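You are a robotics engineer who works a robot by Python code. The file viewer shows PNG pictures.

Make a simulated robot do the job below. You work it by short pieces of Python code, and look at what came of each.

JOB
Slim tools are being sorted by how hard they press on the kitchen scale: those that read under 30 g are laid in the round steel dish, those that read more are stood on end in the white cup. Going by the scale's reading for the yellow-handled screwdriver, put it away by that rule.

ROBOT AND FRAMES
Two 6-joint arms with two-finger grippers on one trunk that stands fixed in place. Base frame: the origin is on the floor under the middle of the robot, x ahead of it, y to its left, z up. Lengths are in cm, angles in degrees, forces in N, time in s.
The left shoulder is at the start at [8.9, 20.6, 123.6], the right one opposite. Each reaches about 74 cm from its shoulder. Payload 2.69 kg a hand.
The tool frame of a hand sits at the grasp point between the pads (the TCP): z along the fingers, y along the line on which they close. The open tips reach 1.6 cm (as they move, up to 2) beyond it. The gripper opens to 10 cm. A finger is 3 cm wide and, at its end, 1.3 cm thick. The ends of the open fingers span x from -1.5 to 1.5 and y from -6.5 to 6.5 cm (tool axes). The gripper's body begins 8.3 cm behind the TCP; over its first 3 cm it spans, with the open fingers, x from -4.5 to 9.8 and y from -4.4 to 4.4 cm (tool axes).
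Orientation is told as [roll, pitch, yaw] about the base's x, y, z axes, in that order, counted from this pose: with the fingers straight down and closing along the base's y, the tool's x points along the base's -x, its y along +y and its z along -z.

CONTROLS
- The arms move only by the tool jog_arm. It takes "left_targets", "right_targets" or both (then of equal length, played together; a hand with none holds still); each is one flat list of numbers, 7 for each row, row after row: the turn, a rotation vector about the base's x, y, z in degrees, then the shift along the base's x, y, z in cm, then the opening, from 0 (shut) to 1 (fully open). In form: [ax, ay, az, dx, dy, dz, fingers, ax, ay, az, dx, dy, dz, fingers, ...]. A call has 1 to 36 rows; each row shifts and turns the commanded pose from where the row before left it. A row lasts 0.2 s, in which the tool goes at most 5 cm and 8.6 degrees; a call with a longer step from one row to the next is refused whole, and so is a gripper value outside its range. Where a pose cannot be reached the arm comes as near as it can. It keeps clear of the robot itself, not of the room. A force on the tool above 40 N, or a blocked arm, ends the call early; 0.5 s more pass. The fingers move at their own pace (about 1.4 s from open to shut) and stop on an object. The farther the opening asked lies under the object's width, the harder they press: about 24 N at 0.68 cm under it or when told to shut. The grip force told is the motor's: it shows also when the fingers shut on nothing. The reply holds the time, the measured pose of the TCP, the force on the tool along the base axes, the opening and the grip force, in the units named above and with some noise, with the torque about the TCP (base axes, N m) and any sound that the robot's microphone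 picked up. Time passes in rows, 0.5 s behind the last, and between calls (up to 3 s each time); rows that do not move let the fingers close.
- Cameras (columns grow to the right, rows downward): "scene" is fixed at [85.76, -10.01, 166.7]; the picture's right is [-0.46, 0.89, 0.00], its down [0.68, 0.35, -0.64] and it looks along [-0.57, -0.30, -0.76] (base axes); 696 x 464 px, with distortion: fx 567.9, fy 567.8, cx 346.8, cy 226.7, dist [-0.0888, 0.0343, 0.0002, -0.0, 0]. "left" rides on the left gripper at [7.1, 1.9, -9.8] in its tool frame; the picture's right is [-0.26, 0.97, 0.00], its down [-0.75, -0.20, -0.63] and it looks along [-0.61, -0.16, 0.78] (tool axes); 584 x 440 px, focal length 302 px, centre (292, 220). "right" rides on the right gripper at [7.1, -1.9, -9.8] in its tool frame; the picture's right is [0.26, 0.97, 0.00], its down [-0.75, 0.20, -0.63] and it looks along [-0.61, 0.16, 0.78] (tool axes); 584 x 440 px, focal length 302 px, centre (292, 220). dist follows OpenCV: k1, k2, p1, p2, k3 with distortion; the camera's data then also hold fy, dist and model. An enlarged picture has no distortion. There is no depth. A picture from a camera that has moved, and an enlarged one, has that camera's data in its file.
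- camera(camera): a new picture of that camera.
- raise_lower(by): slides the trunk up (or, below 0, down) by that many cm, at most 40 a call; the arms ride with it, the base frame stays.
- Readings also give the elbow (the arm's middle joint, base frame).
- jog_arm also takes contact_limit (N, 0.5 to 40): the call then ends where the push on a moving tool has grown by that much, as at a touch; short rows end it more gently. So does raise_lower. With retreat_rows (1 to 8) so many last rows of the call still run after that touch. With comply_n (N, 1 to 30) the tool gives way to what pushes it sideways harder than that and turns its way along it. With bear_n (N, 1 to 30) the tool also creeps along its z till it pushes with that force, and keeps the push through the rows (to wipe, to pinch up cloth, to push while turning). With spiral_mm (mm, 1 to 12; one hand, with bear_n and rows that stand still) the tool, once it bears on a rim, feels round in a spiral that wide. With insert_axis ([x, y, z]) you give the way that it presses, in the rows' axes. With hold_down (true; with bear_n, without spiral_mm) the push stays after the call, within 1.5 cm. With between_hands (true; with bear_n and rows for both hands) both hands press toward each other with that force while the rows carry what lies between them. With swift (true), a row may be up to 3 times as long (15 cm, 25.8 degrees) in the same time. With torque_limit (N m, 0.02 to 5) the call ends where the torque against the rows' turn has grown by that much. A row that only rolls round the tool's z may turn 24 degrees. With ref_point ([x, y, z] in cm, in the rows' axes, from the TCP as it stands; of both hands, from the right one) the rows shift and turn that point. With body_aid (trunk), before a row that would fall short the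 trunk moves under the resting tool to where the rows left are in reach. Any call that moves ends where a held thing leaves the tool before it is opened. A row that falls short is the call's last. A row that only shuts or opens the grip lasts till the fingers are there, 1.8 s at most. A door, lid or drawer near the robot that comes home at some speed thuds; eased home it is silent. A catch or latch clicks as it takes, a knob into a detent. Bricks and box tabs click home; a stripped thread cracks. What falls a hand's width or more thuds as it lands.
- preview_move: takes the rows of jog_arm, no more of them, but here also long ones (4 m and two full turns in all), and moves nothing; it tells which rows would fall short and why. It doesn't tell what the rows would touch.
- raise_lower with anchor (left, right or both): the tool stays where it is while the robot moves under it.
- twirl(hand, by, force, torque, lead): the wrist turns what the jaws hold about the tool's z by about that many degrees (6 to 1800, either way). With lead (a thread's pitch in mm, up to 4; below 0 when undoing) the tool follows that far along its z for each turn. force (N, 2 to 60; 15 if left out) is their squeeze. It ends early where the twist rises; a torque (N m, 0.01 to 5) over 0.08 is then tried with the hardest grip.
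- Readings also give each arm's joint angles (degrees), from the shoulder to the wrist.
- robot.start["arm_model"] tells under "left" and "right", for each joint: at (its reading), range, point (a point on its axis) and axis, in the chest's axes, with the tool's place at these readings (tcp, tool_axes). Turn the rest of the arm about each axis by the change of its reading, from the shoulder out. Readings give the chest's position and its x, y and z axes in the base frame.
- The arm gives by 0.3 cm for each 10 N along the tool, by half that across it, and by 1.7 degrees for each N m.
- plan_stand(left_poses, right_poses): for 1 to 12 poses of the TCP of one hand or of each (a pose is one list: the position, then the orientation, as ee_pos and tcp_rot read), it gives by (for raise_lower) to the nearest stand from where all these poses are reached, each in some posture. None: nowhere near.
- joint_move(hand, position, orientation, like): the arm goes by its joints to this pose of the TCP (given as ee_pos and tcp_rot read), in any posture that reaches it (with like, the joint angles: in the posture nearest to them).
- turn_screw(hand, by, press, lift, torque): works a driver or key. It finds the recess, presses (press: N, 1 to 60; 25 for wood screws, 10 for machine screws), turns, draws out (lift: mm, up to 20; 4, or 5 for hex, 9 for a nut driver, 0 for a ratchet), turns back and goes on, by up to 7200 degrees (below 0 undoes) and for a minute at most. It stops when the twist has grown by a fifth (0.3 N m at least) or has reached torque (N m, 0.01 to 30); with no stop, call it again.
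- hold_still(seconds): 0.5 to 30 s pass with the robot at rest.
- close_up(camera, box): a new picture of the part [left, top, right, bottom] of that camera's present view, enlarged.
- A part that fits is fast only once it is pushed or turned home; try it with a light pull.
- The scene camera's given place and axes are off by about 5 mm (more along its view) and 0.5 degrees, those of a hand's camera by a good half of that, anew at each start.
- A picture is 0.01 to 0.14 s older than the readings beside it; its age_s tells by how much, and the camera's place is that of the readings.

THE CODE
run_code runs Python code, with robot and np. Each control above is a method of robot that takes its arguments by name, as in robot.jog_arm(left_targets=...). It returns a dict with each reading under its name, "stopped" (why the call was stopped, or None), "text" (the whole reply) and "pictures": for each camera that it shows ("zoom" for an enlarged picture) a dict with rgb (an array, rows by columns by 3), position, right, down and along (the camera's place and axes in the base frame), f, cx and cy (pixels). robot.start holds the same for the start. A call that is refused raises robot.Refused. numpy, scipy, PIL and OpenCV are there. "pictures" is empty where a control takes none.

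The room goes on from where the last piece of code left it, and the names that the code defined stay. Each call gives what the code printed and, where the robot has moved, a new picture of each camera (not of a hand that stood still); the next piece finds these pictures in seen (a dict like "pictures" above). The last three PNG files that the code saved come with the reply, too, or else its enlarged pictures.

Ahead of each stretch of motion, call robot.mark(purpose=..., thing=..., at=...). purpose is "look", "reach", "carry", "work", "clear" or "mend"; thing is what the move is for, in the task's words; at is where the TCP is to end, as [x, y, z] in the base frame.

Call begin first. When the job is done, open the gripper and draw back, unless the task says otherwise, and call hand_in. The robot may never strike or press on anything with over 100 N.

Request:
begin()

```text
The code runs in /workdir/runs/start0.
clock: 0.0
left_ee_pos: [53.23, -4.93, 112.72]
left_tcp_rot: [0.0, 0.0, 0.0]
left_force: [-0.2, 0.5, 0.2]
left_wrist_torque: [0.0, -0.03, -0.01]
left_opening: 10.02
left_grip_force: 0.1
left_joint angles: [95.5, -2.0, 0.0, 25.9, -160.2, 114.0, -151.6]
left_elbow: [35.54, 9.82, 125.91]
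right_ee_pos: [23.08, -30.33, 120.44]
right_tcp_rot: [-0.1, 0.0, 0.0]
right_force: [-1.1, -0.8, 0.5]
right_wrist_torque: [0.02, -0.01, 0.0]
right_opening: 9.99
right_grip_force: 0.1
right_joint angles: [42.4, 99.5, 0.0, 124.0, -54.6, 115.2, -128.3]
right_elbow: [12.92, -48.52, 129.7]
trunk travel left (down, up): [-77.4, 16.6]
chest position: [-0.01, -0.08, 121.69]
chest axes: [[1.0, -0.0002, -0.0002], [0.0002, 1.0, 0.0002], [0.0002, -0.0002, 1.0]]
at 0 s; pictures: scene, right, left
```

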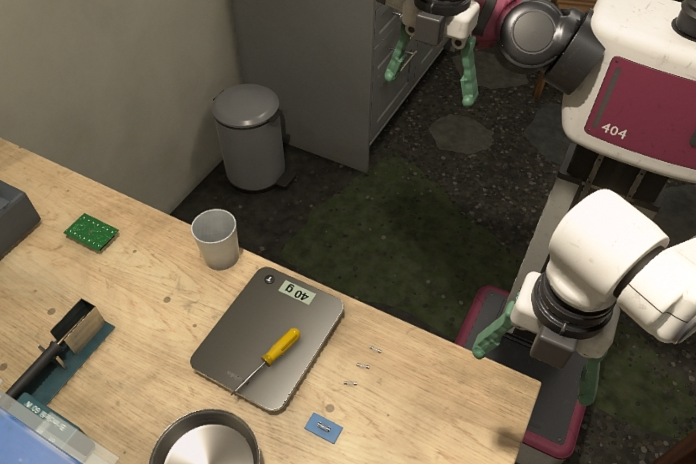

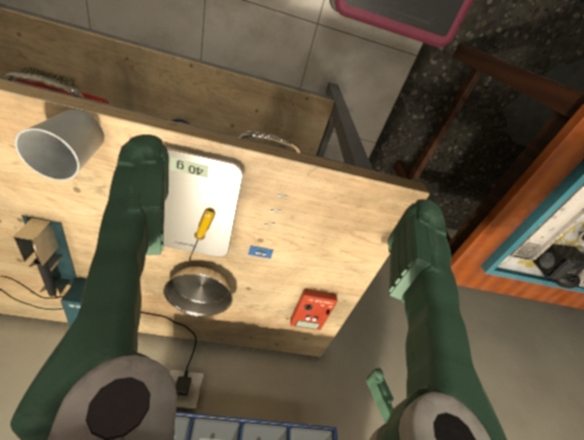

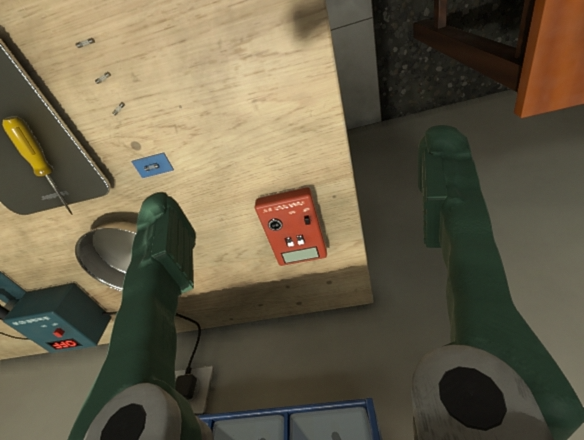

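```python
from PIL import Image
import pickle
print(robot.start.keys())
for k,p in robot.start['pictures'].items():
    print(k,{a:(np.round(b,4).tolist() if a!='rgb' and not isinstance(b,str) else None) for a,b in p.items()})
print(robot.start['arm_model'])
z1=robot.close_up(camera='scene',box=[180,250,360,430])
z2=robot.close_up(camera='scene',box=[160,190,280,290])
z3=robot.close_up(camera='right',box=[140,130,280,280])
print(z1['text'])
```

```text
dict_keys(['stopped', 'text', 'clock', 'left_ee_pos', 'left_tcp_rot', 'left_force', 'left_wrist_torque', 'left_opening', 'left_grip_force', 'left_joint angles', 'left_elbow', 'right_ee_pos', 'right_tcp_rot', 'right_force', 'right_wrist_torque', 'right_opening', 'right_grip_force', 'right_joint angles', 'right_elbow', 'trunk travel left (down, up)', 'chest position', 'chest axes', 'pictures', 'arm_model'])
scene {'position': [85.76, -10.01, 166.7], 'right': [-0.4605, 0.8876, 0.0], 'down': [0.6789, 0.3522, -0.6442], 'along': [-0.5718, -0.2967, -0.7648], 'f': 567.9, 'cx': 346.8, 'cy': 226.7, 'fy': 567.8, 'dist': [-0.0888, 0.0343, 0.0002, -0.0, 0.0], 'model': None, 'age_s': 0.041, 'rgb': None}
right {'position': [15.85, -32.14, 130.37], 'right': [-0.2571, 0.9664, 0.0006], 'down': [0.7519, 0.1997, 0.6282], 'along': [0.607, 0.162, -0.778], 'f': 302.4, 'cx': 292.0, 'cy': 220.0, 'age_s': 0.026, 'rgb': None}
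left {'position': [46.21, -3.23, 122.43], 'right': [0.2573, 0.9663, -0.0018], 'down': [0.7514, -0.1989, 0.6292], 'along': [0.6076, -0.1632, -0.7772], 'f': 302.4, 'cx': 292.0, 'cy': 220.0, 'age_s': 0.021, 'rgb': None}
{'left': {'at': [95.54, -1.99, 0.0, 25.88, -160.21, 113.96, -151.57], 'range': [[-66.0, 170.0], [-23.0, 147.0], [0.0, 0.0], [2.0, 144.0], [-164.0, 164.0], [-115.0, 115.0], [-172.0, 172.0]], 'point': [[6.98, 14.82, 0.0], [8.87, 20.63, 1.99], [16.98, 17.69, 1.91], [35.65, 10.02, 4.33], [43.07, 7.06, 5.02], [53.22, -4.9, 11.53], [53.22, -4.9, 6.03]], 'axis': [[0.0, -0.9554, -0.2953], [-0.0967, -0.294, 0.9509], [0.0, 0.0, 0.0], [-0.327, -0.893, -0.3093], [-0.8035, 0.435, -0.4064], [0.476, 0.8794, 0.0], [-0.0003, 0.0002, 1.0]], 'slides': [False, False, False, False, False, False, False], 'tcp': [53.22, -4.91, -8.97], 'tool_axes': [[-1.0, 0.0, -0.0003], [0.0, 1.0, -0.0002], [0.0003, -0.0002, -1.0]]}, 'right': {'at': [42.44, 99.47, 0.0, 123.96, -54.63, 115.16, -128.31], 'range': [[-66.0, 170.0], [-23.0, 147.0], [0.0, 0.0], [2.0, 144.0], [-164.0, 164.0], [-115.0, 115.0], [-172.0, 172.0]], 'point': [[6.98, -14.78, 0.01], [8.26, -21.05, 0.49], [9.04, -29.48, 2.2], [12.9, -48.58, 7.97], [18.47, -45.15, 12.6], [22.99, -30.25, 19.38], [22.99, -30.25, 13.88]], 'axis': [[0.0, -0.9553, 0.2957], [-0.7379, -0.1995, -0.6447], [0.0, 0.0, 0.0], [-0.6688, 0.0879, 0.7383], [0.5614, 0.7107, 0.424], [-0.7846, 0.62, -0.0005], [-0.0005, -0.0013, -1.0]], 'slides': [False, False, False, False, False, False, False], 'tcp': [22.98, -30.27, -1.12], 'tool_axes': [[-1.0, 0.0001, 0.0005], [0.0001, 1.0, -0.0013], [-0.0005, -0.0013, -1.0]]}}
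2.50 times; it has an f, cx and cy of its own
at 0 s; pictures: 002_zoom.png, 003_zoom.png, 004_zoom.png
```

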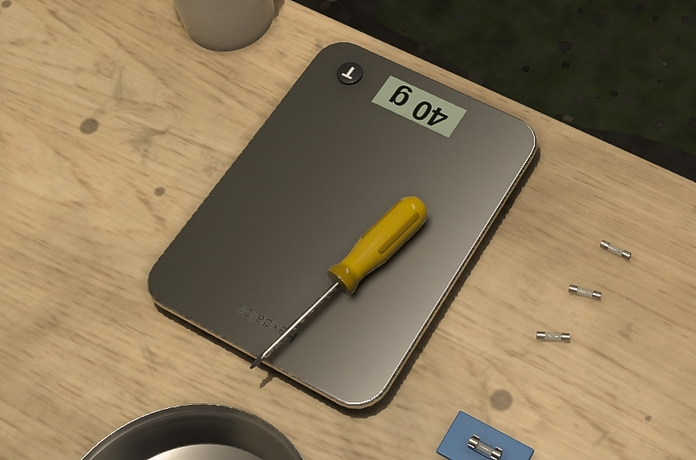

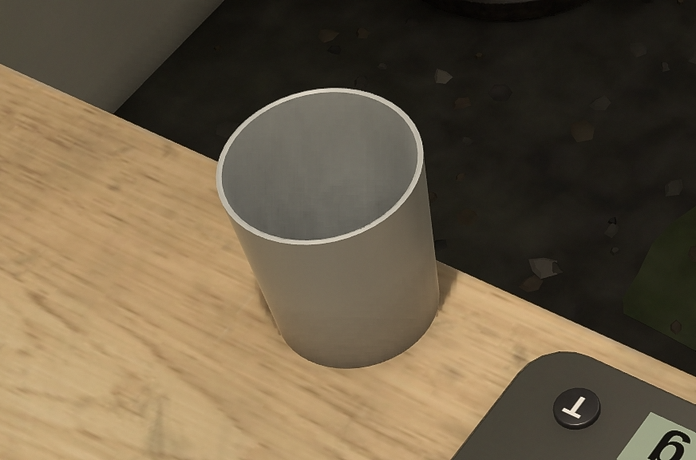

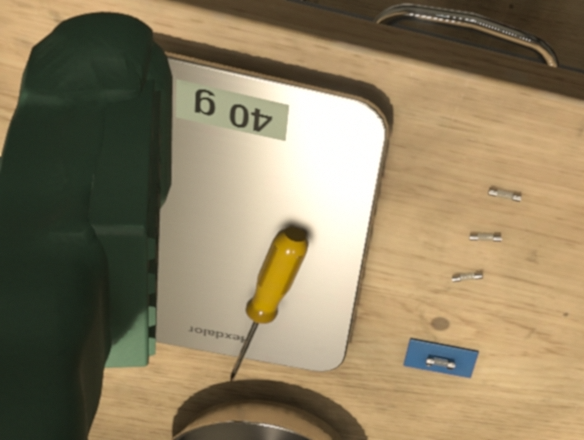

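```python
z4=robot.close_up(camera='left',box=[0,100,170,230])
z5=robot.close_up(camera='right',box=[5,95,125,190])
z6=robot.close_up(camera='scene',box=[210,315,330,405])
Z=lambda z:z['pictures']['zoom']
for z in (z1,z2,z3,z4,z5,z6):
    p=Z(z); print({a:(np.round(b,4).tolist() if a!='rgb' and not isinstance(b,str) else None) for a,b in p.items()},p['rgb'].shape)
```

```text
{'position': [85.76, -10.01, 166.7], 'right': [-0.4605, 0.8876, 0.0], 'down': [0.6789, 0.3522, -0.6442], 'along': [-0.5718, -0.2967, -0.7648], 'f': 1421.3, 'cx': 543.8, 'cy': -58.4, 'age_s': 0.041, 'rgb': None} (460, 696, 3)
{'position': [85.76, -10.01, 166.7], 'right': [-0.4605, 0.8876, 0.0], 'down': [0.6789, 0.3522, -0.6442], 'along': [-0.5718, -0.2967, -0.7648], 'f': 2584.5, 'cx': 929.6, 'cy': 168.5, 'age_s': 0.041, 'rgb': None} (460, 696, 3)
{'position': [15.85, -32.14, 130.37], 'right': [-0.2571, 0.9664, 0.0006], 'down': [0.7519, 0.1997, 0.6282], 'along': [0.607, 0.162, -0.778], 'f': 886.9, 'cx': 532.5, 'cy': 264.0, 'age_s': 0.026, 'rgb': None} (440, 584, 3)
{'position': [46.21, -3.23, 122.43], 'right': [0.2573, 0.9663, -0.0018], 'down': [0.7514, -0.1989, 0.6292], 'along': [0.6076, -0.1632, -0.7772], 'f': 1023.4, 'cx': 988.3, 'cy': 406.2, 'age_s': 0.021, 'rgb': None} (440, 584, 3)
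{'position': [15.85, -32.14, 130.37], 'right': [-0.2571, 0.9664, 0.0006], 'down': [0.7519, 0.1997, 0.6282], 'along': [0.607, 0.162, -0.778], 'f': 1400.4, 'cx': 1343.4, 'cy': 578.9, 'age_s': 0.026, 'rgb': None} (440, 584, 3)
{'position': [85.76, -10.01, 166.7], 'right': [-0.4605, 0.8876, 0.0], 'down': [0.6789, 0.3522, -0.6442], 'along': [-0.5718, -0.2967, -0.7648], 'f': 2832.0, 'cx': 735.3, 'cy': -441.2, 'age_s': 0.041, 'rgb': None} (460, 696, 3)
at 0 s; pictures: 005_zoom.png, 006_zoom.png, 007_zoom.png
```

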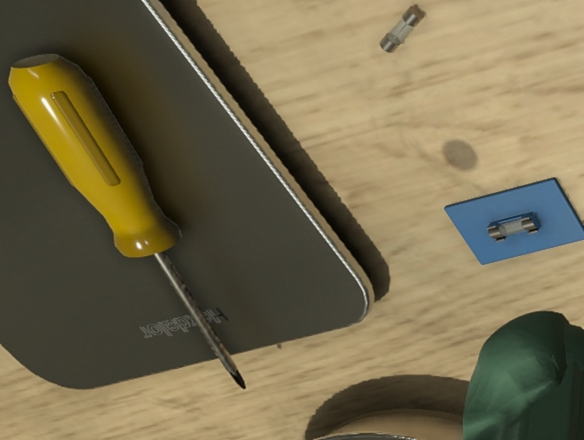

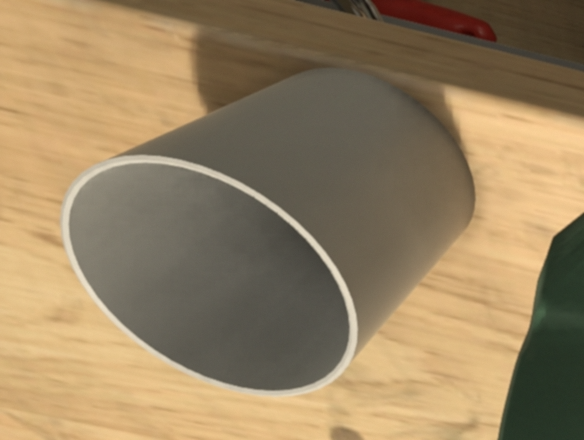

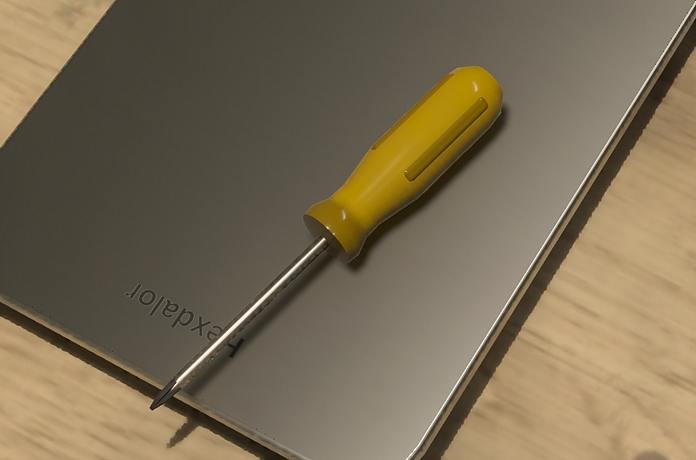

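```python
from scipy.optimize import least_squares
from scipy.spatial.transform import Rotation as Rot
def ray(p,u,v):
    d=np.array(p['along'])+np.array(p['right'])*(u-p['cx'])/p['f']+np.array(p['down'])*(v-p['cy'])/p['f']
    return np.array(p['position'],float),d/np.linalg.norm(d)
def tri(*obs):
    A=np.zeros((3,3));b=np.zeros(3);rs=[]
    for p,u,v in obs:
        o,d=ray(p,u,v);M=np.eye(3)-np.outer(d,d);A+=M;b+=M@o;rs.append((o,M))
    x=np.linalg.solve(A,b)
    return x.round(2),[round(float(np.linalg.norm(M@(x-o))),2) for o,M in rs]
def onz(p,u,v,z):
    o,d=ray(p,u,v);return (o+d*(z-o[2])/d[2]).round(2)
def proj(p,X):
    d=np.asarray(X,float)-np.array(p['position']);w=d@np.array(p['along'])
    return np.stack([p['cx']+p['f']*(d@np.array(p['right']))/w,p['cy']+p['f']*(d@np.array(p['down']))/w],-1)
S1,S2,R3,L4,R5,S6=[Z(z) for z in (z1,z2,z3,z4,z5,z6)]
print('tip',tri((S6,151,408),(R3,231,380),(L4,244,388)))
print('shaft base',tri((S6,323,242),(R3,257,321),(L4,157,250)))
print('butt',tri((S6,486,80),(R3,296,233),(L4,34,61)))
print('fuse3',tri((S1,553,337),(R3,467,276),(L4,402,29)))
print('knot',tri((S1,501,400),(R3,440,324),(L4,460,154)))
print('blue corner',tri((S1,460,411),(R3,410,338),(L4,444,208)))
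print('disp',tri((S1,466,111),(R3,289,104)),tri((S1,449,138),(R3,285,141)))
print('fuse1',tri((S1,616,250),(R3,505,194)))
# cup rim
import cv2
def rimpts(p,c,thr):
    g=p['rgb'].astype(float)[:,:,2]
    return g
rs=[(217,178),(228,144),(262,110),(300,94),(335,89),(380,98),(412,125),(422,155),(412,190),(380,221),(340,238),(300,243),(260,236),(230,213)]
rr=[(65,222),(75,186),(105,163),(145,158),(200,169),(260,201),(310,246),(343,295),(353,338),(341,371),(310,389),(270,392),(210,381),(150,348),(100,300),(72,255)]
def res(x):
    c=x[:3];r=x[3];out=[]
    for p,pts in ((S2,rs),(R5,rr)):
        for u,v in pts:
            o,d=ray(p,u,v);q=o+d*(c[2]-o[2])/d[2];out.append(np.linalg.norm(q[:2]-c[:2])-r)
    return out
s=least_squares(res,[40,-50,100,4]);print('rim',s.x,np.std(s.fun))
```

```text
tip (array([ 63.6 , -40.52,  88.5 ]), [0.14, 0.09, 0.19])
shaft base (array([ 57.09, -38.93,  88.82]), [0.2, 0.28, 0.25])
butt (array([ 49.94, -37.47,  88.51]), [0.13, 0.1, 0.2])
fuse3 (array([ 52.77, -26.63,  85.77]), [0.12, 0.1, 0.11])
knot (array([ 57.57, -27.53,  85.59]), [0.08, 0.07, 0.1])
blue corner (array([ 59.33, -29.3 ,  85.76]), [0.1, 0.1, 0.16])
disp (array([ 41.91, -38.72,  87.44]), [0.13, 0.13]) (array([ 44.27, -38.69,  87.48]), [0.16, 0.16])
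fuse1 (array([ 45.73, -25.78,  85.81]), [0.11, 0.11])
rim [ 41.78173923 -58.14640976  94.33655838   3.64623811] 0.11682634725109506
at 0 s; pictures: none, as the robot has not moved
```

```python
z7=robot.close_up(camera='scene',box=[370,10,500,115])
z8=robot.close_up(camera='scene',box=[460,290,620,420])
z9=robot.close_up(camera='left',box=[380,110,520,270])
```

```text
at 0 s; pictures: 008_zoom.png, 009_zoom.png, 010_zoom.png
```

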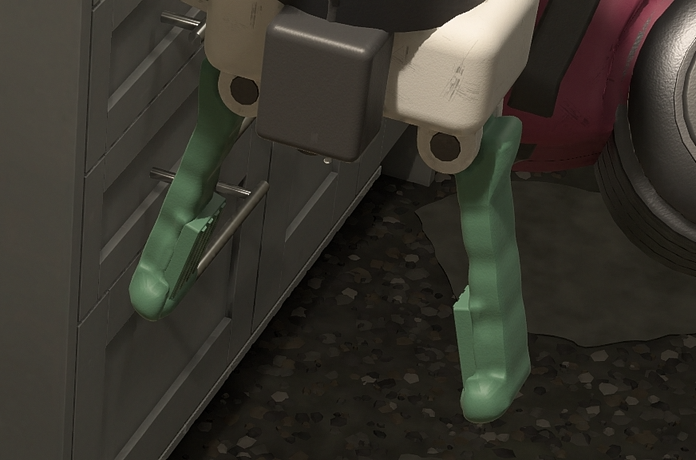

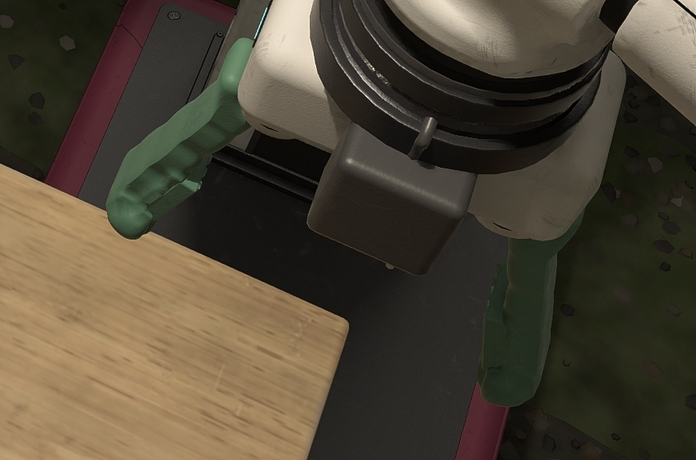

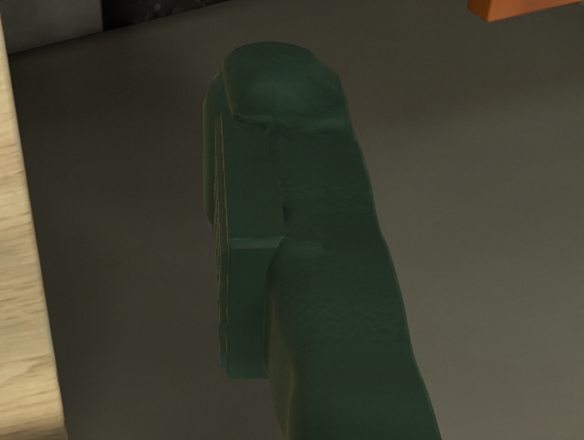

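```python
R0=np.array([[-1,0,0],[0,1,0],[0,0,-1]],float)
def Rm(rpy): return Rot.from_euler('xyz',rpy,degrees=True).as_matrix()@R0
def rpy(R): return Rot.from_matrix(R@R0.T).as_euler('xyz',degrees=True)
L9=Z(z9);Rl=Rm(robot.start['left_tcp_rot']);pl=np.array(robot.start['left_ee_pos'])
for u,v in [(228,239),(226,377),(219,118),(215,250),(204,100),(205,215),(224,68),(228,105)]:
    o,d=ray(L9,u,v);o=Rl.T@(o-pl);d=Rl.T@d
    print((u,v),(o+d*(5.0-o[1])/d[1]).round(2))
am=robot.start['arm_model']['right']
chest=np.array(robot.start['chest position'])
def fk(q,full=False,chest=chest):
    T=np.eye(4);pts=[]
    for i in range(7):
        ax=np.array(am['axis'][i]);pt=np.array(am['point'][i])
        pts.append(T[:3,:3]@pt+T[:3,3]+chest)
        if np.linalg.norm(ax)<.5: continue
        R=Rot.from_rotvec(ax/np.linalg.norm(ax)*np.radians(q[i]-am['at'][i])).as_matrix()
        M=np.eye(4);M[:3,:3]=R;M[:3,3]=pt-R@pt;T=T@M
    p=T[:3,:3]@np.array(am['tcp'])+T[:3,3]+chest;R=T[:3,:3]@np.array(am['tool_axes']).T
    return (p,R,pts) if full else (p,R)
idx=[0,1,3,4,5,6];lo=np.array([am['range'][i][0] for i in idx]);hi=np.array([am['range'][i][1] for i in idx])
def ik(p,R,q0):
    def f(x):
        q=np.zeros(7);q[idx]=x;pp,RR=fk(q)
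        return np.r_[pp-p,20*Rot.from_matrix(RR@R.T).as_rotvec()]
    s=least_squares(f,np.clip(np.array(q0)[idx],lo+1e-3,hi-1e-3),bounds=(lo,hi))
    q=np.zeros(7);q[idx]=s.x;return q,np.linalg.norm(s.fun)
q0=np.array(am['at'])
print(fk(q0)[0])
def Rz(a):return Rot.from_euler('z',a,degrees=True).as_matrix()
def Ry(a):return Rot.from_euler('y',a,degrees=True).as_matrix()
def follow(p0,Ra,p1,Rb,q,n=15):
    rv=Rot.from_matrix(Rb@Ra.T).as_rotvec();worst=0;trav=0
    for t in np.linspace(0,1,n+1)[1:]:
        qn,e=ik(p0+(p1-p0)*t,Rot.from_rotvec(rv*t).as_matrix()@Ra,q);worst=max(worst,e);trav+=np.abs(qn-q).sum();q=qn
    return q,round(worst,2),round(trav),round(np.degrees(np.linalg.norm(rv)))
pS=np.array(robot.start['right_ee_pos']);pG=np.array([52,-38,89.5]);pC=np.array([41.8,-58.1,97.5])
for flip,tilt in ((0,20),(0,30),(180,30),(180,45)):
    RG=Rz(-12.6)@Ry(-tilt)@Rz(flip)@R0
    qg,w,tr,an=follow(pS,R0,pG,RG,q0);print('grasp',flip,tilt,RG[:,2].round(2),qg.round(),w,tr,an)
    for turn in (70,90):
        for yaw in (0,30,60,90,-60,-90,-120):
            RC=Rz(yaw)@Ry(turn-tilt)@Rz(flip)@R0
            qc,w,tr,an=follow(pG+[0,0,8],RG,pC+[0,0,11],RC,qg,10);q2,e=ik(pC,RC,qc)
            print('   ',turn,yaw,RC[:,2].round(2),q2.round(),w,round(e,2),tr,an)
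```

```text
(228, 239) [-0.75  5.   -0.06]
(226, 377) [-3.51  5.   -0.08]
(219, 118) [0.96 5.   0.35]
(215, 250) [-1.34  5.    0.48]
(204, 100) [0.92 5.   0.96]
(205, 215) [-1.    5.    0.94]
(224, 68) [1.75 5.   0.18]
(228, 105) [1.32 5.   0.02]
[ 22.97 -30.35 120.57]
grasp 0 20 [ 0.33 -0.07 -0.94] [  26.   43.    0.   77. -142.   86. -169.] 0.03 289 24
    70 0 [-0.77  0.   -0.64] [  24.   67.    0.   65. -127.  115. -172.] 19.25 18.03 155 71
    70 30 [-0.66 -0.38 -0.64] [  10.   75.    0.   96. -126.  115. -172.] 22.27 22.15 168 81
    70 60 [-0.38 -0.66 -0.64] [ -60.  147.    0.   98. -124.   34. -172.] 16.17 15.48 429 97
    70 90 [-0.   -0.77 -0.64] [ -63.  147.    0.  100. -153.   31. -172.] 12.53 11.14 479 118
    70 -60 [-0.38  0.66 -0.64] [  53.   67.    0.    4. -134.  114. -172.] 10.96 10.31 221 83
    70 -90 [-0.    0.77 -0.64] [  42.   69.    0.    2. -105.  108. -147.] 7.67 7.98 305 101
    70 -120 [ 0.38  0.66 -0.64] [  34.   69.    0.    2.  -84.   99. -126.] 2.99 3.75 296 122
    90 0 [-0.94  0.   -0.34] [  54.   52.    0.   16. -164.  115. -172.] 24.6 22.47 186 91
    90 30 [-0.81 -0.47 -0.34] [   6.   79.    0.   97. -125.  115. -172.] 26.03 26.1 197 98
    90 60 [-0.47 -0.81 -0.34] [ -60.  147.    0.  102. -128.   46. -172.] 19.76 18.63 411 111
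    90 90 [-0.   -0.94 -0.34] [ -63.  147.    0.  106. -156.   48. -172.] 15.17 13.64 481 128
    90 -60 [-0.47  0.81 -0.34] [  49.   66.    0.    2. -127.  115. -171.] 16.97 15.35 231 99
    90 -90 [-0.    0.94 -0.34] [  35.   67.    0.    2.  -87.  115. -142.] 11.43 11.68 360 113
    90 -120 [ 0.47  0.81 -0.34] [  26.   65.    0.    2.  -62.  104. -126.] 4.82 6.3 326 131
grasp 0 30 [ 0.49 -0.11 -0.87] [  20.   44.    0.   86. -143.   77. -165.] 0.13 293 32
    70 0 [-0.64  0.   -0.77] [  24.   68.    0.   68. -127.  115. -172.] 16.74 15.77 166 71
    70 30 [-0.56 -0.32 -0.77] [ -59.  147.    0.   92.  -89.   34. -172.] 18.18 16.79 372 81
    70 60 [-0.32 -0.56 -0.77] [ -61.  147.    0.   96. -122.   27. -172.] 15.62 14.21 417 97
    70 90 [-0.   -0.64 -0.77] [ -64.  147.    0.   96. -151.   21. -172.] 12.86 10.31 465 118
    70 -60 [-0.32  0.56 -0.77] [  53.   67.    0.    5. -136.  109. -172.] 8.06 7.94 263 83
    70 -90 [-0.    0.64 -0.77] [  46.   69.    0.    2. -114.  104. -148.] 5.71 6.03 324 101
    70 -120 [ 0.32  0.56 -0.77] [  39.   70.    0.    2.  -95.   97. -125.] 1.99 2.48 299 122
    90 0 [-0.87  0.   -0.5 ] [  24.   66.    0.   62. -129.  115. -172.] 21.89 20.51 192 91
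    90 30 [-0.75 -0.43 -0.5 ] [   8.   77.    0.   96. -126.  115. -172.] 24.1 24.03 194 98
    90 60 [-0.43 -0.75 -0.5 ] [ -60.  147.    0.  100. -125.   40. -172.] 16.98 16.97 439 111
    90 90 [-0.   -0.87 -0.5 ] [ -63.  147.    0.  104. -154.   40. -172.] 12.52 12.27 492 128
    90 -60 [-0.43  0.75 -0.5 ] [  51.   66.    0.    2. -131.  115. -172.] 13.96 12.71 262 99
    90 -90 [-0.    0.87 -0.5 ] [  39.   68.    0.    2.  -97.  111. -145.] 9.68 9.88 349 113
    90 -120 [ 0.43  0.75 -0.5 ] [  30.   67.    0.    2.  -73.  101. -126.] 3.94 5.04 344 131
grasp 180 30 [ 0.49 -0.11 -0.87] [ -41.  147.    0.  113. -164.    1. -172.] 30.75 502 168
    70 0 [-0.64  0.   -0.77] [ -66.  147.    0.   57. -164.  -78. -172.] 24.28 26.98 209 71
    70 30 [-0.56 -0.32 -0.77] [ -66.  147.    0.   53. -164.  -84. -172.] 33.3 35.91 220 81
    70 60 [-0.32 -0.56 -0.77] [ -66.  147.    0.   48. -164.  -90. -172.] 42.82 45.35 231 97
    70 90 [-0.   -0.64 -0.77] [ -66.  147.    0.   44. -164.  -96. -172.] 52.58 55.03 235 118
    70 -60 [-0.32  0.56 -0.77] [ -66.  147.    0.   63. -164.  -66. -166.] 18.88 14.72 203 83
    70 -90 [-0.    0.64 -0.77] [ -66.  143.    0.   62. -163.  -63. -142.] 17.94 11.99 230 101
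    70 -120 [ 0.32  0.56 -0.77] [ -66.  138.    0.   64. -153.  -55. -124.] 17.03 8.91 254 122
    90 0 [-0.87  0.   -0.5 ] [ -66.  147.    0.   57. -164.  -87. -172.] 26.95 29.73 214 91
    90 30 [-0.75 -0.43 -0.5 ] [ -66.  147.    0.   53. -164.  -92. -172.] 35.38 38.02 223 98
    90 60 [-0.43 -0.75 -0.5 ] [ -66.  147.    0.   50. -164.  -96. -172.] 44.54 47.03 226 111
    90 90 [-0.   -0.87 -0.5 ] [ -66.  147.    0.   46. -164. -100. -172.] 54.07 56.4 234 128
    90 -60 [-0.43  0.75 -0.5 ] [ -66.  146.    0.   61. -164.  -77. -162.] 18.81 18.98 214 99
    90 -90 [-0.    0.87 -0.5 ] [ -66.  138.    0.   61. -156.  -73. -143.] 17.82 16.04 251 113
    90 -120 [ 0.43  0.75 -0.5 ] [ -66.  131.    0.   64. -143.  -63. -130.] 16.88 11.95 271 131
grasp 180 45 [ 0.69 -0.15 -0.71] [ -40.  147.    0.  118. -164.   11. -172.] 25.03 473 168
    70 0 [-0.42  0.   -0.91] [ -66.  147.    0.   57. -164.  -70. -172.] 22.68 25.33 224 71
    70 30 [-0.37 -0.21 -0.91] [ -66.  147.    0.   53. -164.  -78. -172.] 32.04 34.64 236 81
    70 60 [-0.21 -0.37 -0.91] [ -66.  147.    0.   48. -164.  -86. -172.] 41.74 44.3 247 97
    70 90 [-0.   -0.42 -0.91] [ -66.  147.    0.   43. -164.  -93. -172.] 51.54 54.11 241 118
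    70 -60 [-0.21  0.37 -0.91] [ -66.  147.    0.   66. -164.  -55. -170.] 18.95 11.83 210 83
    70 -90 [-0.    0.42 -0.91] [ -66.  145.    0.   65. -164.  -54. -143.] 18.06 9.37 235 101
    70 -120 [ 0.21  0.37 -0.91] [ -66.  144.    0.   66. -163.  -49. -117.] 17.22 6.99 257 122
    90 0 [-0.71  0.   -0.71] [ -66.  147.    0.   57. -164.  -80. -172.] 24.89 27.61 229 91
    90 30 [-0.61 -0.35 -0.71] [ -66.  147.    0.   53. -164.  -86. -172.] 33.78 36.4 240 98
    90 60 [-0.35 -0.61 -0.71] [ -66.  147.    0.   49. -164.  -92. -172.] 43.22 45.74 249 111
    90 90 [-0.   -0.71 -0.71] [ -66.  147.    0.   44. -164.  -97. -172.] 52.94 55.36 254 128
    90 -60 [-0.35  0.61 -0.71] [ -66.  147.    0.   62. -164.  -69. -165.] 18.81 15.75 225 99
    90 -90 [-0.    0.71 -0.71] [ -66.  142.    0.   62. -162.  -66. -143.] 17.86 12.99 253 113
    90 -120 [ 0.35  0.61 -0.71] [ -66.  136.    0.   64. -151.  -57. -126.] 16.98 9.63 278 131
at 0 s; pictures: none, as the robot has not moved
```

```python
rng=np.random.default_rng(0)
def allik(p,R,n=14):
    out=[]
    for k in range(n):
        s=np.zeros(7);s[idx]=rng.uniform(lo,hi);s[0]=20;s[1]=50;s[3]=80
        q,e=ik(p,R,s)
        if e<0.1 and not any(np.abs(q-o).max()<3 for o in out): out.append(q)
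    return [o.round().astype(int).tolist() for o in out]
for flip,tilt in ((0,25),(180,30),(180,45)):
    RG=Rz(-12.6)@Ry(-tilt)@Rz(flip)@R0
    print('grasp',flip,tilt,allik(pG,RG))
for flip in (0,180):
  for t in (30,50):
    for yaw in (0,30,60,90,120):
        RC=Rz(yaw)@Ry(t)@Rz(flip)@R0
        print(flip,t,yaw,allik(pC,RC,8),'| up',allik(pC+[0,0,11],RC,8))
```

```text
grasp 0 25 [[22, 26, 0, 96, 19, -93, 20], [23, 44, 0, 82, -142, 82, -167]]
grasp 180 30 [[19, 25, 0, 99, 17, -88, -160], [20, 44, 0, 86, -143, 77, 15]]
grasp 180 45 [[10, 22, 0, 104, 8, -70, -159], [10, 44, 0, 95, -150, 61, 21]]
0 30 0 [] | up []
0 30 30 [] | up []
0 30 60 [[37, 45, 0, 63, 9, -114, -79], [38, 59, 0, 56, -162, 109, 91]] | up []
0 30 90 [[23, 50, 0, 86, 19, -109, -97], [24, 66, 0, 73, -148, 99, 75]] | up [[-55, 147, 0, 63, -47, 51, 74], [35, 75, 0, 74, -143, 111, 70]]
0 30 120 [[9, 62, 0, 100, 35, -92, -112], [11, 75, 0, 80, -130, 79, 54]] | up [[14, 79, 0, 105, 54, -98, -107], [19, 87, 0, 80, -119, 89, 51], [-42, 134, 0, 75, -60, 40, 51], [-35, 134, 0, 103, 87, -40, -87]]
0 50 0 [] | up []
0 50 30 [] | up []
0 50 60 [[39, 35, 0, 52, -19, -109, -81]] | up []
0 50 90 [[20, 39, 0, 86, -13, -103, -100]] | up []
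0 50 120 [[2, 74, 0, 97, -153, 76, 72], [2, 51, 0, 105, 5, -84, -110]] | up [[-37, 124, 0, 115, 40, -54, -54], [6, 93, 0, 99, -134, 79, 73], [4, 73, 0, 116, 26, -94, -101], [-41, 141, 0, 91, -108, 36, 105]]
180 30 0 [] | up []
180 30 30 [] | up [[74, 48, 0, 11, -5, -110, 114]]
180 30 60 [[37, 45, 0, 63, 9, -114, 101], [38, 59, 0, 55, -162, 109, -89]] | up []
180 30 90 [[23, 50, 0, 86, 19, -109, 83], [24, 66, 0, 73, -148, 99, -105]] | up [[35, 75, 0, 74, -143, 111, -110]]
180 30 120 [[11, 75, 0, 80, -130, 79, -126], [9, 62, 0, 100, 35, -92, 68]] | up [[14, 79, 0, 105, 54, -98, 73], [19, 87, 0, 80, -119, 89, -129], [-35, 134, 0, 103, 87, -40, 93]]
180 50 0 [] | up []
180 50 30 [] | up []
180 50 60 [[39, 35, 0, 52, -19, -109, 99]] | up []
180 50 90 [[20, 39, 0, 86, -13, -103, 80]] | up []
180 50 120 [[2, 51, 0, 105, 5, -84, 70], [2, 74, 0, 97, -153, 76, -108]] | up [[6, 93, 0, 99, -134, 79, -107], [-37, 124, 0, 115, 40, -54, 126], [4, 73, 0, 116, 26, -94, 79], [-41, 141, 0, 91, -108, 36, -75]]
at 0 s; pictures: none, as the robot has not moved
```

```python
RG=Rz(-12.6)@Ry(-30)@R0
qg,w,tr,an=follow(pS,R0,pG,RG,q0)
for t in (40,46):
  for yaw in (-120,-130,-140,-150,-165,-180):
    RC=Rz(yaw)@Ry(t)@R0
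    qc,w,tr,an=follow(pG+[0,0,8],RG,pC+[0,0,12],RC,qg,14);q2,e=ik(pC,RC,qc)
    print(t,yaw,RC[:,2].round(2),qc.round(),q2.round(),w,round(e,2),tr,an, 'elbow',fk(q2,True)[2][3].round(),'wrist',fk(q2,True)[2][5].round())
bs=[(285,338),(300,355),(325,366),(350,368),(380,363),(410,347),(430,326),(438,303)]
br=[(320,69),(350,69),(385,80),(420,105),(450,140),(470,178),(475,205)]
def res(x):
    c=x[:3];r=x[3];out=[]
    for p,pts in ((S2,bs),(R5,br)):
        for u,v in pts:
            o,d=ray(p,u,v);q=o+d*(c[2]-o[2])/d[2];out.append(np.linalg.norm(q[:2]-c[:2])-r)
    return out+[ (c[2]-85.7)]
s=least_squares(res,[41.8,-58,85.7,3]);print('base',s.x,np.std(s.fun))
# handle diameter
for p,a,b in ((S6,(412,102),(455,152)),(L4,(37,136),(108,104))):
    dist=(np.array([52,-38,88.6])-np.array(p['position']))@np.array(p['along']);print('dia',np.hypot(a[0]-b[0],a[1]-b[1])*dist/p['f'])
def rows_from(poses,p0,Ra):
    out=[]
    for p,R,g in poses:
        out+=list(Rot.from_matrix(R@Ra.T).as_rotvec(degrees=True))+list(p-p0)+[g];p0=p;Ra=R
    a=np.array(out).reshape(-1,7)
    print('rows',len(a),'max turn',np.linalg.norm(a[:,:3],axis=1).max().round(2),'max shift',np.linalg.norm(a[:,3:6],axis=1).max().round(2))
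    return [float(x) for x in out]
def bez(P,t):
    P=[np.array(x,float) for x in P]
    while len(P)>1:P=[a+(b-a)*t for a,b in zip(P[:-1],P[1:])]
    return P[0]
ease=lambda t:(lambda u:u*u*(3-2*u))(np.clip(t,0,1))
def slerp(Ra,Rb,t):return Rot.from_rotvec(Rot.from_matrix(Rb@Ra.T).as_rotvec()*t).as_matrix()@Ra
pG=np.array([51.9,-37.9,89.9]);pPre=pG-RG[:,2]*6
Rs=Rm(robot.start['right_tcp_rot'])
N=15
poses=[(bez([pS,pS+[10,-3,-3],pPre-RG[:,2]*10,pPre],ease(t)),slerp(Rs,RG,ease(t*1.25)),1-0.5*ease(t*1.2)) for t in np.arange(1,N+1)/N]
q=q0
for p,R,g in poses:
    q,e=ik(p,R,q);print(p.round(1),q.round(),round(e,2))
rowsA=rows_from(poses,pS,Rs)
print(robot.preview_move(right_targets=rowsA)['text'])
```

```text
40 -120 [ 0.32  0.56 -0.77] [  53.   78.    0.    2. -105.  109. -118.] [  39.   70.    0.    2.  -95.   97. -125.] 2.02 2.48 323 122 elbow [ 21. -46. 117.] wrist [ 33. -67. 114.]
40 -130 [ 0.41  0.49 -0.77] [  52.   79.    0.    2. -102.  106. -111.] [  37.   69.    0.    2.  -91.   94. -118.] 0.55 1.05 301 130 elbow [ 21. -47. 117.] wrist [ 33. -67. 114.]
40 -140 [ 0.49  0.41 -0.77] [ 31.  81.   0.  24. -79.  98. -90.] [  26.   70.    0.   16.  -80.   89. -103.] 0.0 0.0 278 137 elbow [ 18. -47. 115.] wrist [ 32. -67. 113.]
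40 -150 [ 0.56  0.32 -0.77] [ 14.  85.   0.  41. -64.  84. -75.] [ 11.  72.   0.  36. -69.  76. -85.] 0.0 0.0 296 145 elbow [ 13. -48. 114.] wrist [ 30. -65. 113.]
40 -165 [ 0.62  0.17 -0.77] [-12.  96.   0.  60. -45.  59. -60.] [ -3.  76.   0.  55. -63.  57. -65.] 0.0 0.0 369 157 elbow [  9. -49. 115.] wrist [ 29. -62. 113.]
40 -180 [ 0.64  0.   -0.77] [-24. 104.   0.  68. -39.  44. -45.] [-12.  80.   0.  67. -69.  42. -41.] 1.21 0.0 427 170 elbow [  7. -50. 117.] wrist [ 29. -58. 113.]
46 -120 [ 0.36  0.62 -0.69] [  49.   78.    0.    2.  -97.  109. -118.] [  36.   69.    0.    2.  -88.   98. -126.] 2.61 3.24 317 124 elbow [ 21. -47. 116.] wrist [ 32. -67. 113.]
46 -130 [ 0.46  0.55 -0.69] [  48.   78.    0.    2.  -93.  106. -111.] [  34.   69.    0.    2.  -83.   95. -119.] 0.96 1.66 310 132 elbow [ 20. -47. 116.] wrist [ 31. -67. 112.]
46 -140 [ 0.55  0.46 -0.69] [ 29.  80.   0.  21. -73.  98. -93.] [  32.   68.    0.    3.  -79.   92. -112.] 0.0 0.0 283 139 elbow [ 20. -47. 115.] wrist [ 30. -68. 112.]
46 -150 [ 0.62  0.36 -0.69] [  8.  85.   0.  42. -55.  81. -79.] [  9.  71.   0.  35. -61.  75. -90.] 0.0 0.0 306 147 elbow [ 13. -48. 113.] wrist [ 29. -65. 112.]
46 -165 [ 0.69  0.19 -0.69] [-30. 102.   0.  66. -17.  47. -76.] [ -7.  75.   0.  56. -54.  53. -72.] 0.09 0.0 417 158 elbow [  8. -49. 114.] wrist [ 28. -62. 112.]
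46 -180 [ 0.72  0.   -0.69] [-28. 103.   0.  70. -28.  38. -55.] [-16.  79.   0.  70. -59.  34. -49.] 2.03 0.0 446 170 elbow [  5. -50. 116.] wrist [ 27. -58. 112.]
base [ 41.79173854 -58.18743902  85.78483043   3.07219055] 0.1165553000773968
dia 2.0338178829883136
dia 2.7003282625421234
[ 23.5 -30.4 120.3] [  40.  101.    0.  124.  -56.  113. -131.] 0.0
[ 24.5 -30.8 119.9] [  41.   99.    0.  123.  -59.  113. -130.] 0.01
[ 26.2 -31.3 119.2] [  37.  101.    0.  122.  -62.  110. -133.] 0.04
[ 28.4 -31.9 118. ] [  32.  103.    0.  121.  -67.  104. -136.] 0.01
[ 30.9 -32.6 116.2] [  32.   97.    0.  120.  -75.  104. -135.] 0.0
[ 33.7 -33.4 114. ] [  30.   92.    0.  120.  -84.  103. -136.] 0.0
[ 36.5 -34.1 111.3] [  27.   86.    0.  118.  -93.  101. -137.] 0.0
[ 39.3 -34.9 108.4] [  24.   80.    0.  117. -103.   99. -138.] 0.0
[ 41.9 -35.5 105.4] [  22.   73.    0.  115. -113.   97. -141.] 0.0
[ 44.1 -36.1 102.6] [  20.   67.    0.  112. -121.   94. -144.] 0.0
[ 45.9 -36.5 100. ] [  19.   62.    0.  109. -127.   91. -148.] 0.0
[ 47.3 -36.9  97.9] [  18.   58.    0.  105. -132.   89. -151.] 0.0
[ 48.2 -37.1  96.4] [  18.   55.    0.  102. -134.   87. -154.] 0.0
[ 48.8 -37.2  95.4] [  18.   53.    0.  100. -136.   86. -155.] 0.0
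[ 49.  -37.2  95.1] [  18.   53.    0.   99. -137.   85. -156.] 0.0
rows 15 max turn 4.02 max shift 4.08
right hand would fall short: row 10, 11, 12, 13, 14 (row 10: joint 2 at its end (1 is at the shoulder); short by 2.5 cm and 2.0 degrees; another posture of the arm reaches the last pose; with body_aid the robot looks for a place from which the rows are in reach)
at 0 s; pictures: scene
```

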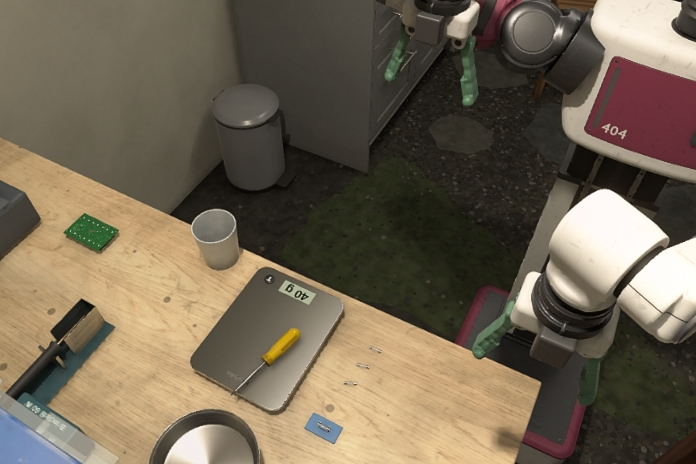

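```python
def jac(q):
    p,R=fk(q);J=[]
    for i in idx:
        qq=np.array(q,float);qq[i]+=0.01;pp,RR=fk(qq)
        J.append(np.r_[(pp-p)/30,Rot.from_matrix(RR@R.T).as_rotvec()]/np.radians(0.01))
    return np.array(J).T
def chk(poses,q,verbose=True):
    ds=[]
    for p,R,g in poses:
        q,e=ik(p,R,q);d=np.linalg.det(jac(q));ds.append(round(d,3))
        if verbose:print(p.round(1),q.round(),round(e,2),round(d,3))
    return q,ds
print('start det',np.linalg.det(jac(q0)))
print(chk(poses,q0,False)[1])
for d in (0.0,0.15,0.3):
    poses=[(bez([pS,pS+[10,-3,-3],pPre-RG[:,2]*10,pPre],ease(t)),slerp(Rs,RG,ease((t-d)/(1-d))),1-0.5*ease(t*1.2)) for t in np.arange(1,N+1)/N]
    print(d);chk(poses,q0)
    rowsA=rows_from(poses,pS,Rs)
    print(robot.preview_move(right_targets=rowsA)['text'])
```

```text
start det -0.009699368693932236
[np.float64(-0.018), np.float64(-0.0), np.float64(-0.0), np.float64(-0.0), np.float64(0.059), np.float64(0.12), np.float64(0.191), np.float64(0.272), np.float64(0.355), np.float64(0.437), np.float64(0.513), np.float64(0.579), np.float64(0.629), np.float64(0.659), np.float64(0.669)]
0.0
[ 23.5 -30.4 120.3] [  39.  103.    0.  123.  -55.  111. -132.] 0.0 -0.029
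[ 24.5 -30.8 119.9] [  35.  106.    0.  122.  -57.  107. -136.] 0.0 -0.045
[ 26.2 -31.3 119.2] [  29.  110.    0.  121.  -59.  101. -141.] 0.0 -0.069
[ 28.4 -31.9 118. ] [  21.  115.    0.  119.  -61.   92. -145.] 0.0 -0.105
[ 30.9 -32.6 116.2] [  12.  121.    0.  117.  -62.   80. -150.] 0.0 -0.15
[ 33.7 -33.4 114. ] [   0.  127.    0.  115.  -61.   66. -153.] 0.0 -0.197
[ 36.5 -34.1 111.3] [ -12.  134.    0.  113.  -59.   51. -156.] 0.0 -0.232
[ 39.3 -34.9 108.4] [ -24.  140.    0.  110.  -55.   37. -159.] 0.0 -0.242
[ 41.9 -35.5 105.4] [ -35.  146.    0.  108.  -49.   24. -162.] 0.0 -0.219
[ 44.1 -36.1 102.6] [ -43.  147.    0.  106.  -39.   13. -172.] 0.96 -0.161
[ 45.9 -36.5 100. ] [ -49.  147.    0.  106.  -39.    3. -172.] 2.28 -0.085
[ 47.3 -36.9  97.9] [ -53.  147.    0.  106.  -38.   -4. -172.] 3.68 -0.027
[ 48.2 -37.1  96.4] [ -56.  147.    0.  106.  -38.   -9. -172.] 4.82 0.011
[ 48.8 -37.2  95.4] [ -57.  147.    0.  106.  -38.  -12. -172.] 5.56 0.033
[ 49.  -37.2  95.1] [ -58.  147.    0.  106.  -38.  -13. -172.] 5.82 0.04
rows 15 max turn 3.24 max shift 4.08
right hand would fall short: row 10, 11, 12, 13, 14 (row 10: joint 2 at its end (1 is at the shoulder); short by 2.4 cm and 2.0 degrees; another posture of the arm reaches the last pose; with body_aid the robot looks for a place from which the rows are in reach)
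0.15
[ 23.5 -30.4 120.3] [  37.  105.    0.  123.  -55.  110. -134.] 0.0 -0.043
[ 24.5 -30.8 119.9] [  30.  112.    0.  121.  -55.  103. -141.] 0.0 -0.084
[ 26.2 -31.3 119.2] [  22.  118.    0.  119.  -55.   95. -148.] 0.0 -0.133
[ 28.4 -31.9 118. ] [  14.  123.    0.  117.  -55.   87. -153.] 0.0 -0.179
[ 30.9 -32.6 116.2] [   5.  128.    0.  114.  -55.   77. -157.] 0.0 -0.223
[ 33.7 -33.4 114. ] [  -5.  132.    0.  112.  -54.   65. -161.] 0.0 -0.262
[ 36.5 -34.1 111.3] [ -16.  137.    0.  110.  -52.   52. -163.] 0.0 -0.286
[ 39.3 -34.9 108.4] [ -26.  142.    0.  108.  -48.   39. -166.] 0.0 -0.285
[ 41.9 -35.5 105.4] [ -36.  147.    0.  106.  -42.   27. -170.] 0.05 -0.253
[ 44.1 -36.1 102.6] [ -43.  147.    0.  105.  -40.   15. -172.] 1.19 -0.177
[ 45.9 -36.5 100. ] [ -48.  147.    0.  106.  -39.    5. -172.] 2.53 -0.099
[ 47.3 -36.9  97.9] [ -53.  147.    0.  106.  -39.   -3. -172.] 3.82 -0.036
[ 48.2 -37.1  96.4] [ -55.  147.    0.  106.  -38.   -9. -172.] 4.88 0.007
[ 48.8 -37.2  95.4] [ -57.  147.    0.  106.  -38.  -12. -172.] 5.57 0.032
[ 49.  -37.2  95.1] [ -58.  147.    0.  106.  -38.  -13. -172.] 5.82 0.04
rows 15 max turn 3.81 max shift 4.08
right hand would fall short: row 10, 11, 12, 13, 14 (row 10: joint 2 at its end (1 is at the shoulder); short by 3.0 cm and 3.0 degrees; another posture of the arm reaches the last pose; with body_aid the robot looks for a place from which the rows are in reach)
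0.3
[ 23.5 -30.4 120.3] [  37.  105.    0.  123.  -55.  110. -134.] 0.0 -0.043
[ 24.5 -30.8 119.9] [  30.  112.    0.  121.  -55.  103. -141.] 0.0 -0.084
[ 26.2 -31.3 119.2] [  22.  118.    0.  119.  -55.   95. -148.] 0.0 -0.138
[ 28.4 -31.9 118. ] [  11.  125.    0.  116.  -53.   86. -156.] 0.0 -0.204
[ 30.9 -32.6 116.2] [   0.  132.    0.  112.  -51.   76. -163.] 0.0 -0.275
[ 33.7 -33.4 114. ] [ -10.  137.    0.  109.  -47.   65. -168.] 0.0 -0.327
[ 36.5 -34.1 111.3] [ -20.  141.    0.  106.  -44.   54. -172.] 0.01 -0.352
[ 39.3 -34.9 108.4] [ -28.  145.    0.  106.  -42.   42. -172.] 0.52 -0.333
[ 41.9 -35.5 105.4] [ -36.  147.    0.  105.  -41.   30. -172.] 1.0 -0.279
[ 44.1 -36.1 102.6] [ -42.  147.    0.  105.  -40.   18. -172.] 1.92 -0.2
[ 45.9 -36.5 100. ] [ -48.  147.    0.  105.  -40.    7. -172.] 2.99 -0.12
[ 47.3 -36.9  97.9] [ -52.  147.    0.  106.  -39.   -1. -172.] 4.06 -0.05
[ 48.2 -37.1  96.4] [ -55.  147.    0.  106.  -39.   -8. -172.] 4.98 -0.0
[ 48.8 -37.2  95.4] [ -57.  147.    0.  106.  -38.  -12. -172.] 5.6 0.03
[ 49.  -37.2  95.1] [ -58.  147.    0.  106.  -38.  -13. -172.] 5.82 0.04
rows 15 max turn 4.61 max shift 4.08
right hand would fall short: row 8, 9, 10, 11, 12, 13, 14 (row 8: joint 6 at its end (1 is at the shoulder); short by 1.2 cm and 1.0 degrees; another posture of the arm reaches the last pose; with body_aid the robot looks for a place from which the rows are in reach)
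at 0 s; pictures: scene
```

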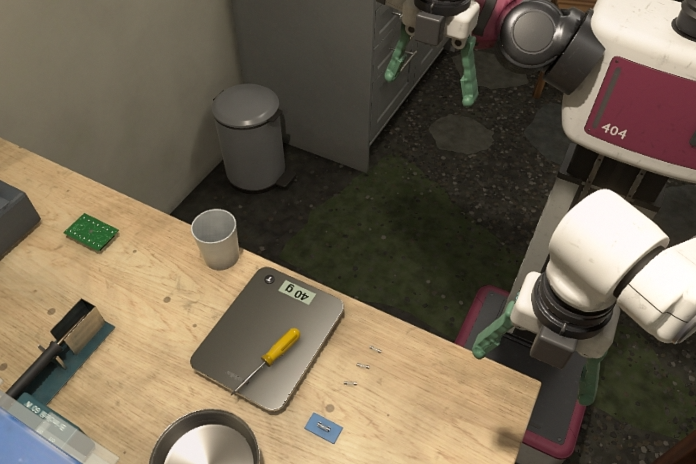

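```python
pPre=pG-RG[:,2]*9
qPre,e=ik(pPre,RG,[18,53,0,99,-137,85,-156]);print(pPre,rpy(RG),qPre.round(1),e)
for t in np.linspace(0,1,11):
    p,R,pts=fk(q0+(qPre-q0)*t,True);print(p.round(1),rpy(R).round(),'elbow',pts[3].round(),'wrist',pts[5].round())
print(ik(pG,RG,qPre))
```

```text
[ 47.50837457 -36.91835541  97.69422863] [ 7.9513867e-16 -3.0000000e+01 -1.2600000e+01] [  18.5   57.2    0.   104.2 -132.2   88.4 -151.7] 1.131548142188746e-10
[ 23.  -30.4 120.6] [-0.  0. -0.] elbow [ 13. -49. 130.] wrist [ 23. -30. 141.]
[ 26.4 -30.4 118.9] [ 2. -4. -1.] elbow [ 14. -49. 128.] wrist [ 25. -31. 139.]
[ 29.7 -30.6 117.2] [ 4. -8. -2.] elbow [ 15. -49. 126.] wrist [ 27. -32. 137.]
[ 32.9 -30.9 115.4] [  5. -12.  -3.] elbow [ 16. -49. 124.] wrist [ 29. -32. 135.]
[ 35.9 -31.3 113.4] [  6. -15.  -5.] elbow [ 17. -49. 122.] wrist [ 30. -33. 133.]
[ 38.7 -31.9 111.2] [  6. -19.  -6.] elbow [ 17. -48. 119.] wrist [ 32. -34. 131.]
[ 41.2 -32.7 108.9] [  6. -21.  -8.] elbow [ 18. -48. 117.] wrist [ 33. -34. 128.]
[ 43.4 -33.6 106.4] [  6. -24. -10.] elbow [ 18. -47. 115.] wrist [ 35. -34. 125.]
[ 45.2 -34.7 103.6] [  5. -26. -11.] elbow [ 18. -47. 113.] wrist [ 36. -35. 122.]
[ 46.6 -35.8 100.7] [  3. -28. -12.] elbow [ 18. -46. 110.] wrist [ 37. -35. 119.]
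[ 47.5 -36.9  97.7] [  0. -30. -13.] elbow [ 17. -45. 108.] wrist [ 38. -35. 115.]
(array([  19.69233108,   44.6908379 ,    0.        ,   86.54806051,
       -143.23190987,   77.45798302, -164.21041978]), np.float64(1.1296716428108426e-11))
at 0 s; pictures: none, as the robot has not moved
```

```python
robot.mark(purpose='reach',thing='yellow-handled screwdriver',at=[float(x) for x in pG])
r=robot.joint_move(hand='right',position=[float(x) for x in pPre],orientation=[0,-30,-12.6],like=[float(x) for x in qPre])
print(r['text'])
```

```text
clock: 2.2
left_ee_pos: [53.22, -4.94, 112.72]
left_tcp_rot: [0.0, 0.0, 0.0]
left_force: [0.3, 0.2, -0.3]
left_wrist_torque: [0.0, 0.03, 0.0]
left_opening: 10.02
left_grip_force: 0.1
left_joint angles: [95.6, -2.0, 0.0, 25.7, -160.2, 113.9, -151.6]
left_elbow: [35.94, 10.1, 125.8]
right_ee_pos: [47.54, -36.94, 97.77]
right_tcp_rot: [-0.1, -29.9, -12.5]
right_force: [-0.4, -0.5, 0.2]
right_wrist_torque: [0.0, 0.02, -0.01]
right_opening: 9.99
right_grip_force: 0.1
right_joint angles: [18.7, 57.3, 0.0, 104.1, -132.1, 88.8, -151.6]
right_elbow: [17.49, -45.2, 107.91]
trunk travel left (down, up): [-77.4, 16.6]
chest position: [-0.02, -0.08, 121.69]
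chest axes: [[1.0, -0.0001, -0.0001], [0.0001, 1.0, 0.0002], [0.0001, -0.0002, 1.0]]
at 2 s; pictures: scene, right
```

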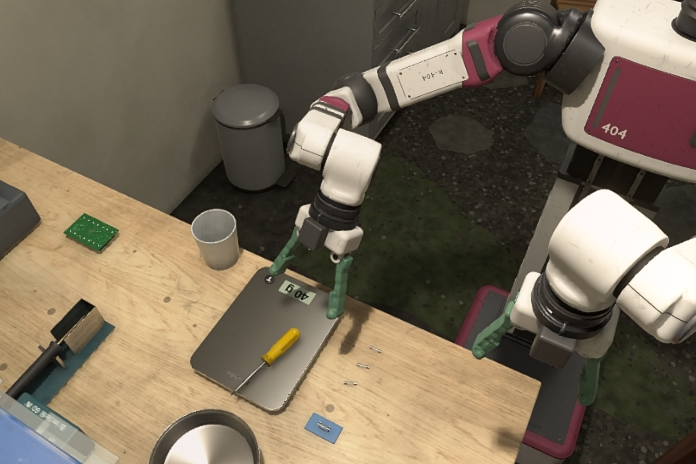

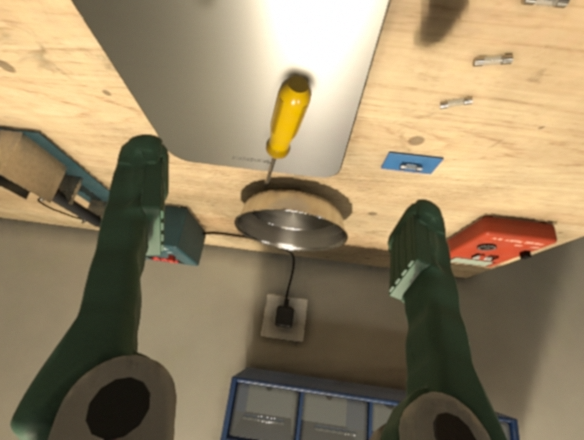

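```python
za=robot.close_up(camera='right',box=[210,60,380,190]);A=Z(za)
zb=robot.close_up(camera='right',box=[370,40,550,180]);B=Z(zb)
zc=robot.close_up(camera='scene',box=[240,220,380,340]);C=Z(zc)
print(A['position'])
for n,X in dict(tip=[63.6,-40.52,88.5],base=[57.09,-38.93,88.82],butt=[49.94,-37.47,88.51]).items():print(n,proj(A,X))
for n,X in dict(f3=[52.77,-26.63,85.77],knot=[57.57,-27.53,85.59],blue=[59.33,-29.3,85.76]).items():print(n,proj(B,X))
pr=np.array(r['right_ee_pos']);Rr=Rm(r['right_tcp_rot'])
for y in (-5.8,5.8):
    for x in (-1.5,0,1.5):print(x,y,proj(C,pr+Rr@[x,y,1.2]))
```

```text
[ 36.35 -36.32 102.79]
tip [199.18208962 425.34569612]
base [243.96909539 314.95728156]
butt [317.49711505  73.79316155]
f3 [290.71398958 190.74166266]
knot [163.99628242 313.30525544]
blue [ 77.75632578 349.20760713]
-1.5 -5.8 [181.95475677 215.99148602]
0 -5.8 [207.43051332 206.1750849 ]
1.5 -5.8 [232.1924311  196.63374245]
-1.5 5.8 [405.3446124  382.85241903]
0 5.8 [428.96965452 369.94179404]
1.5 5.8 [451.89401282 357.41407909]
at 2 s; pictures: 019_zoom.png, 020_zoom.png, 021_zoom.png
```

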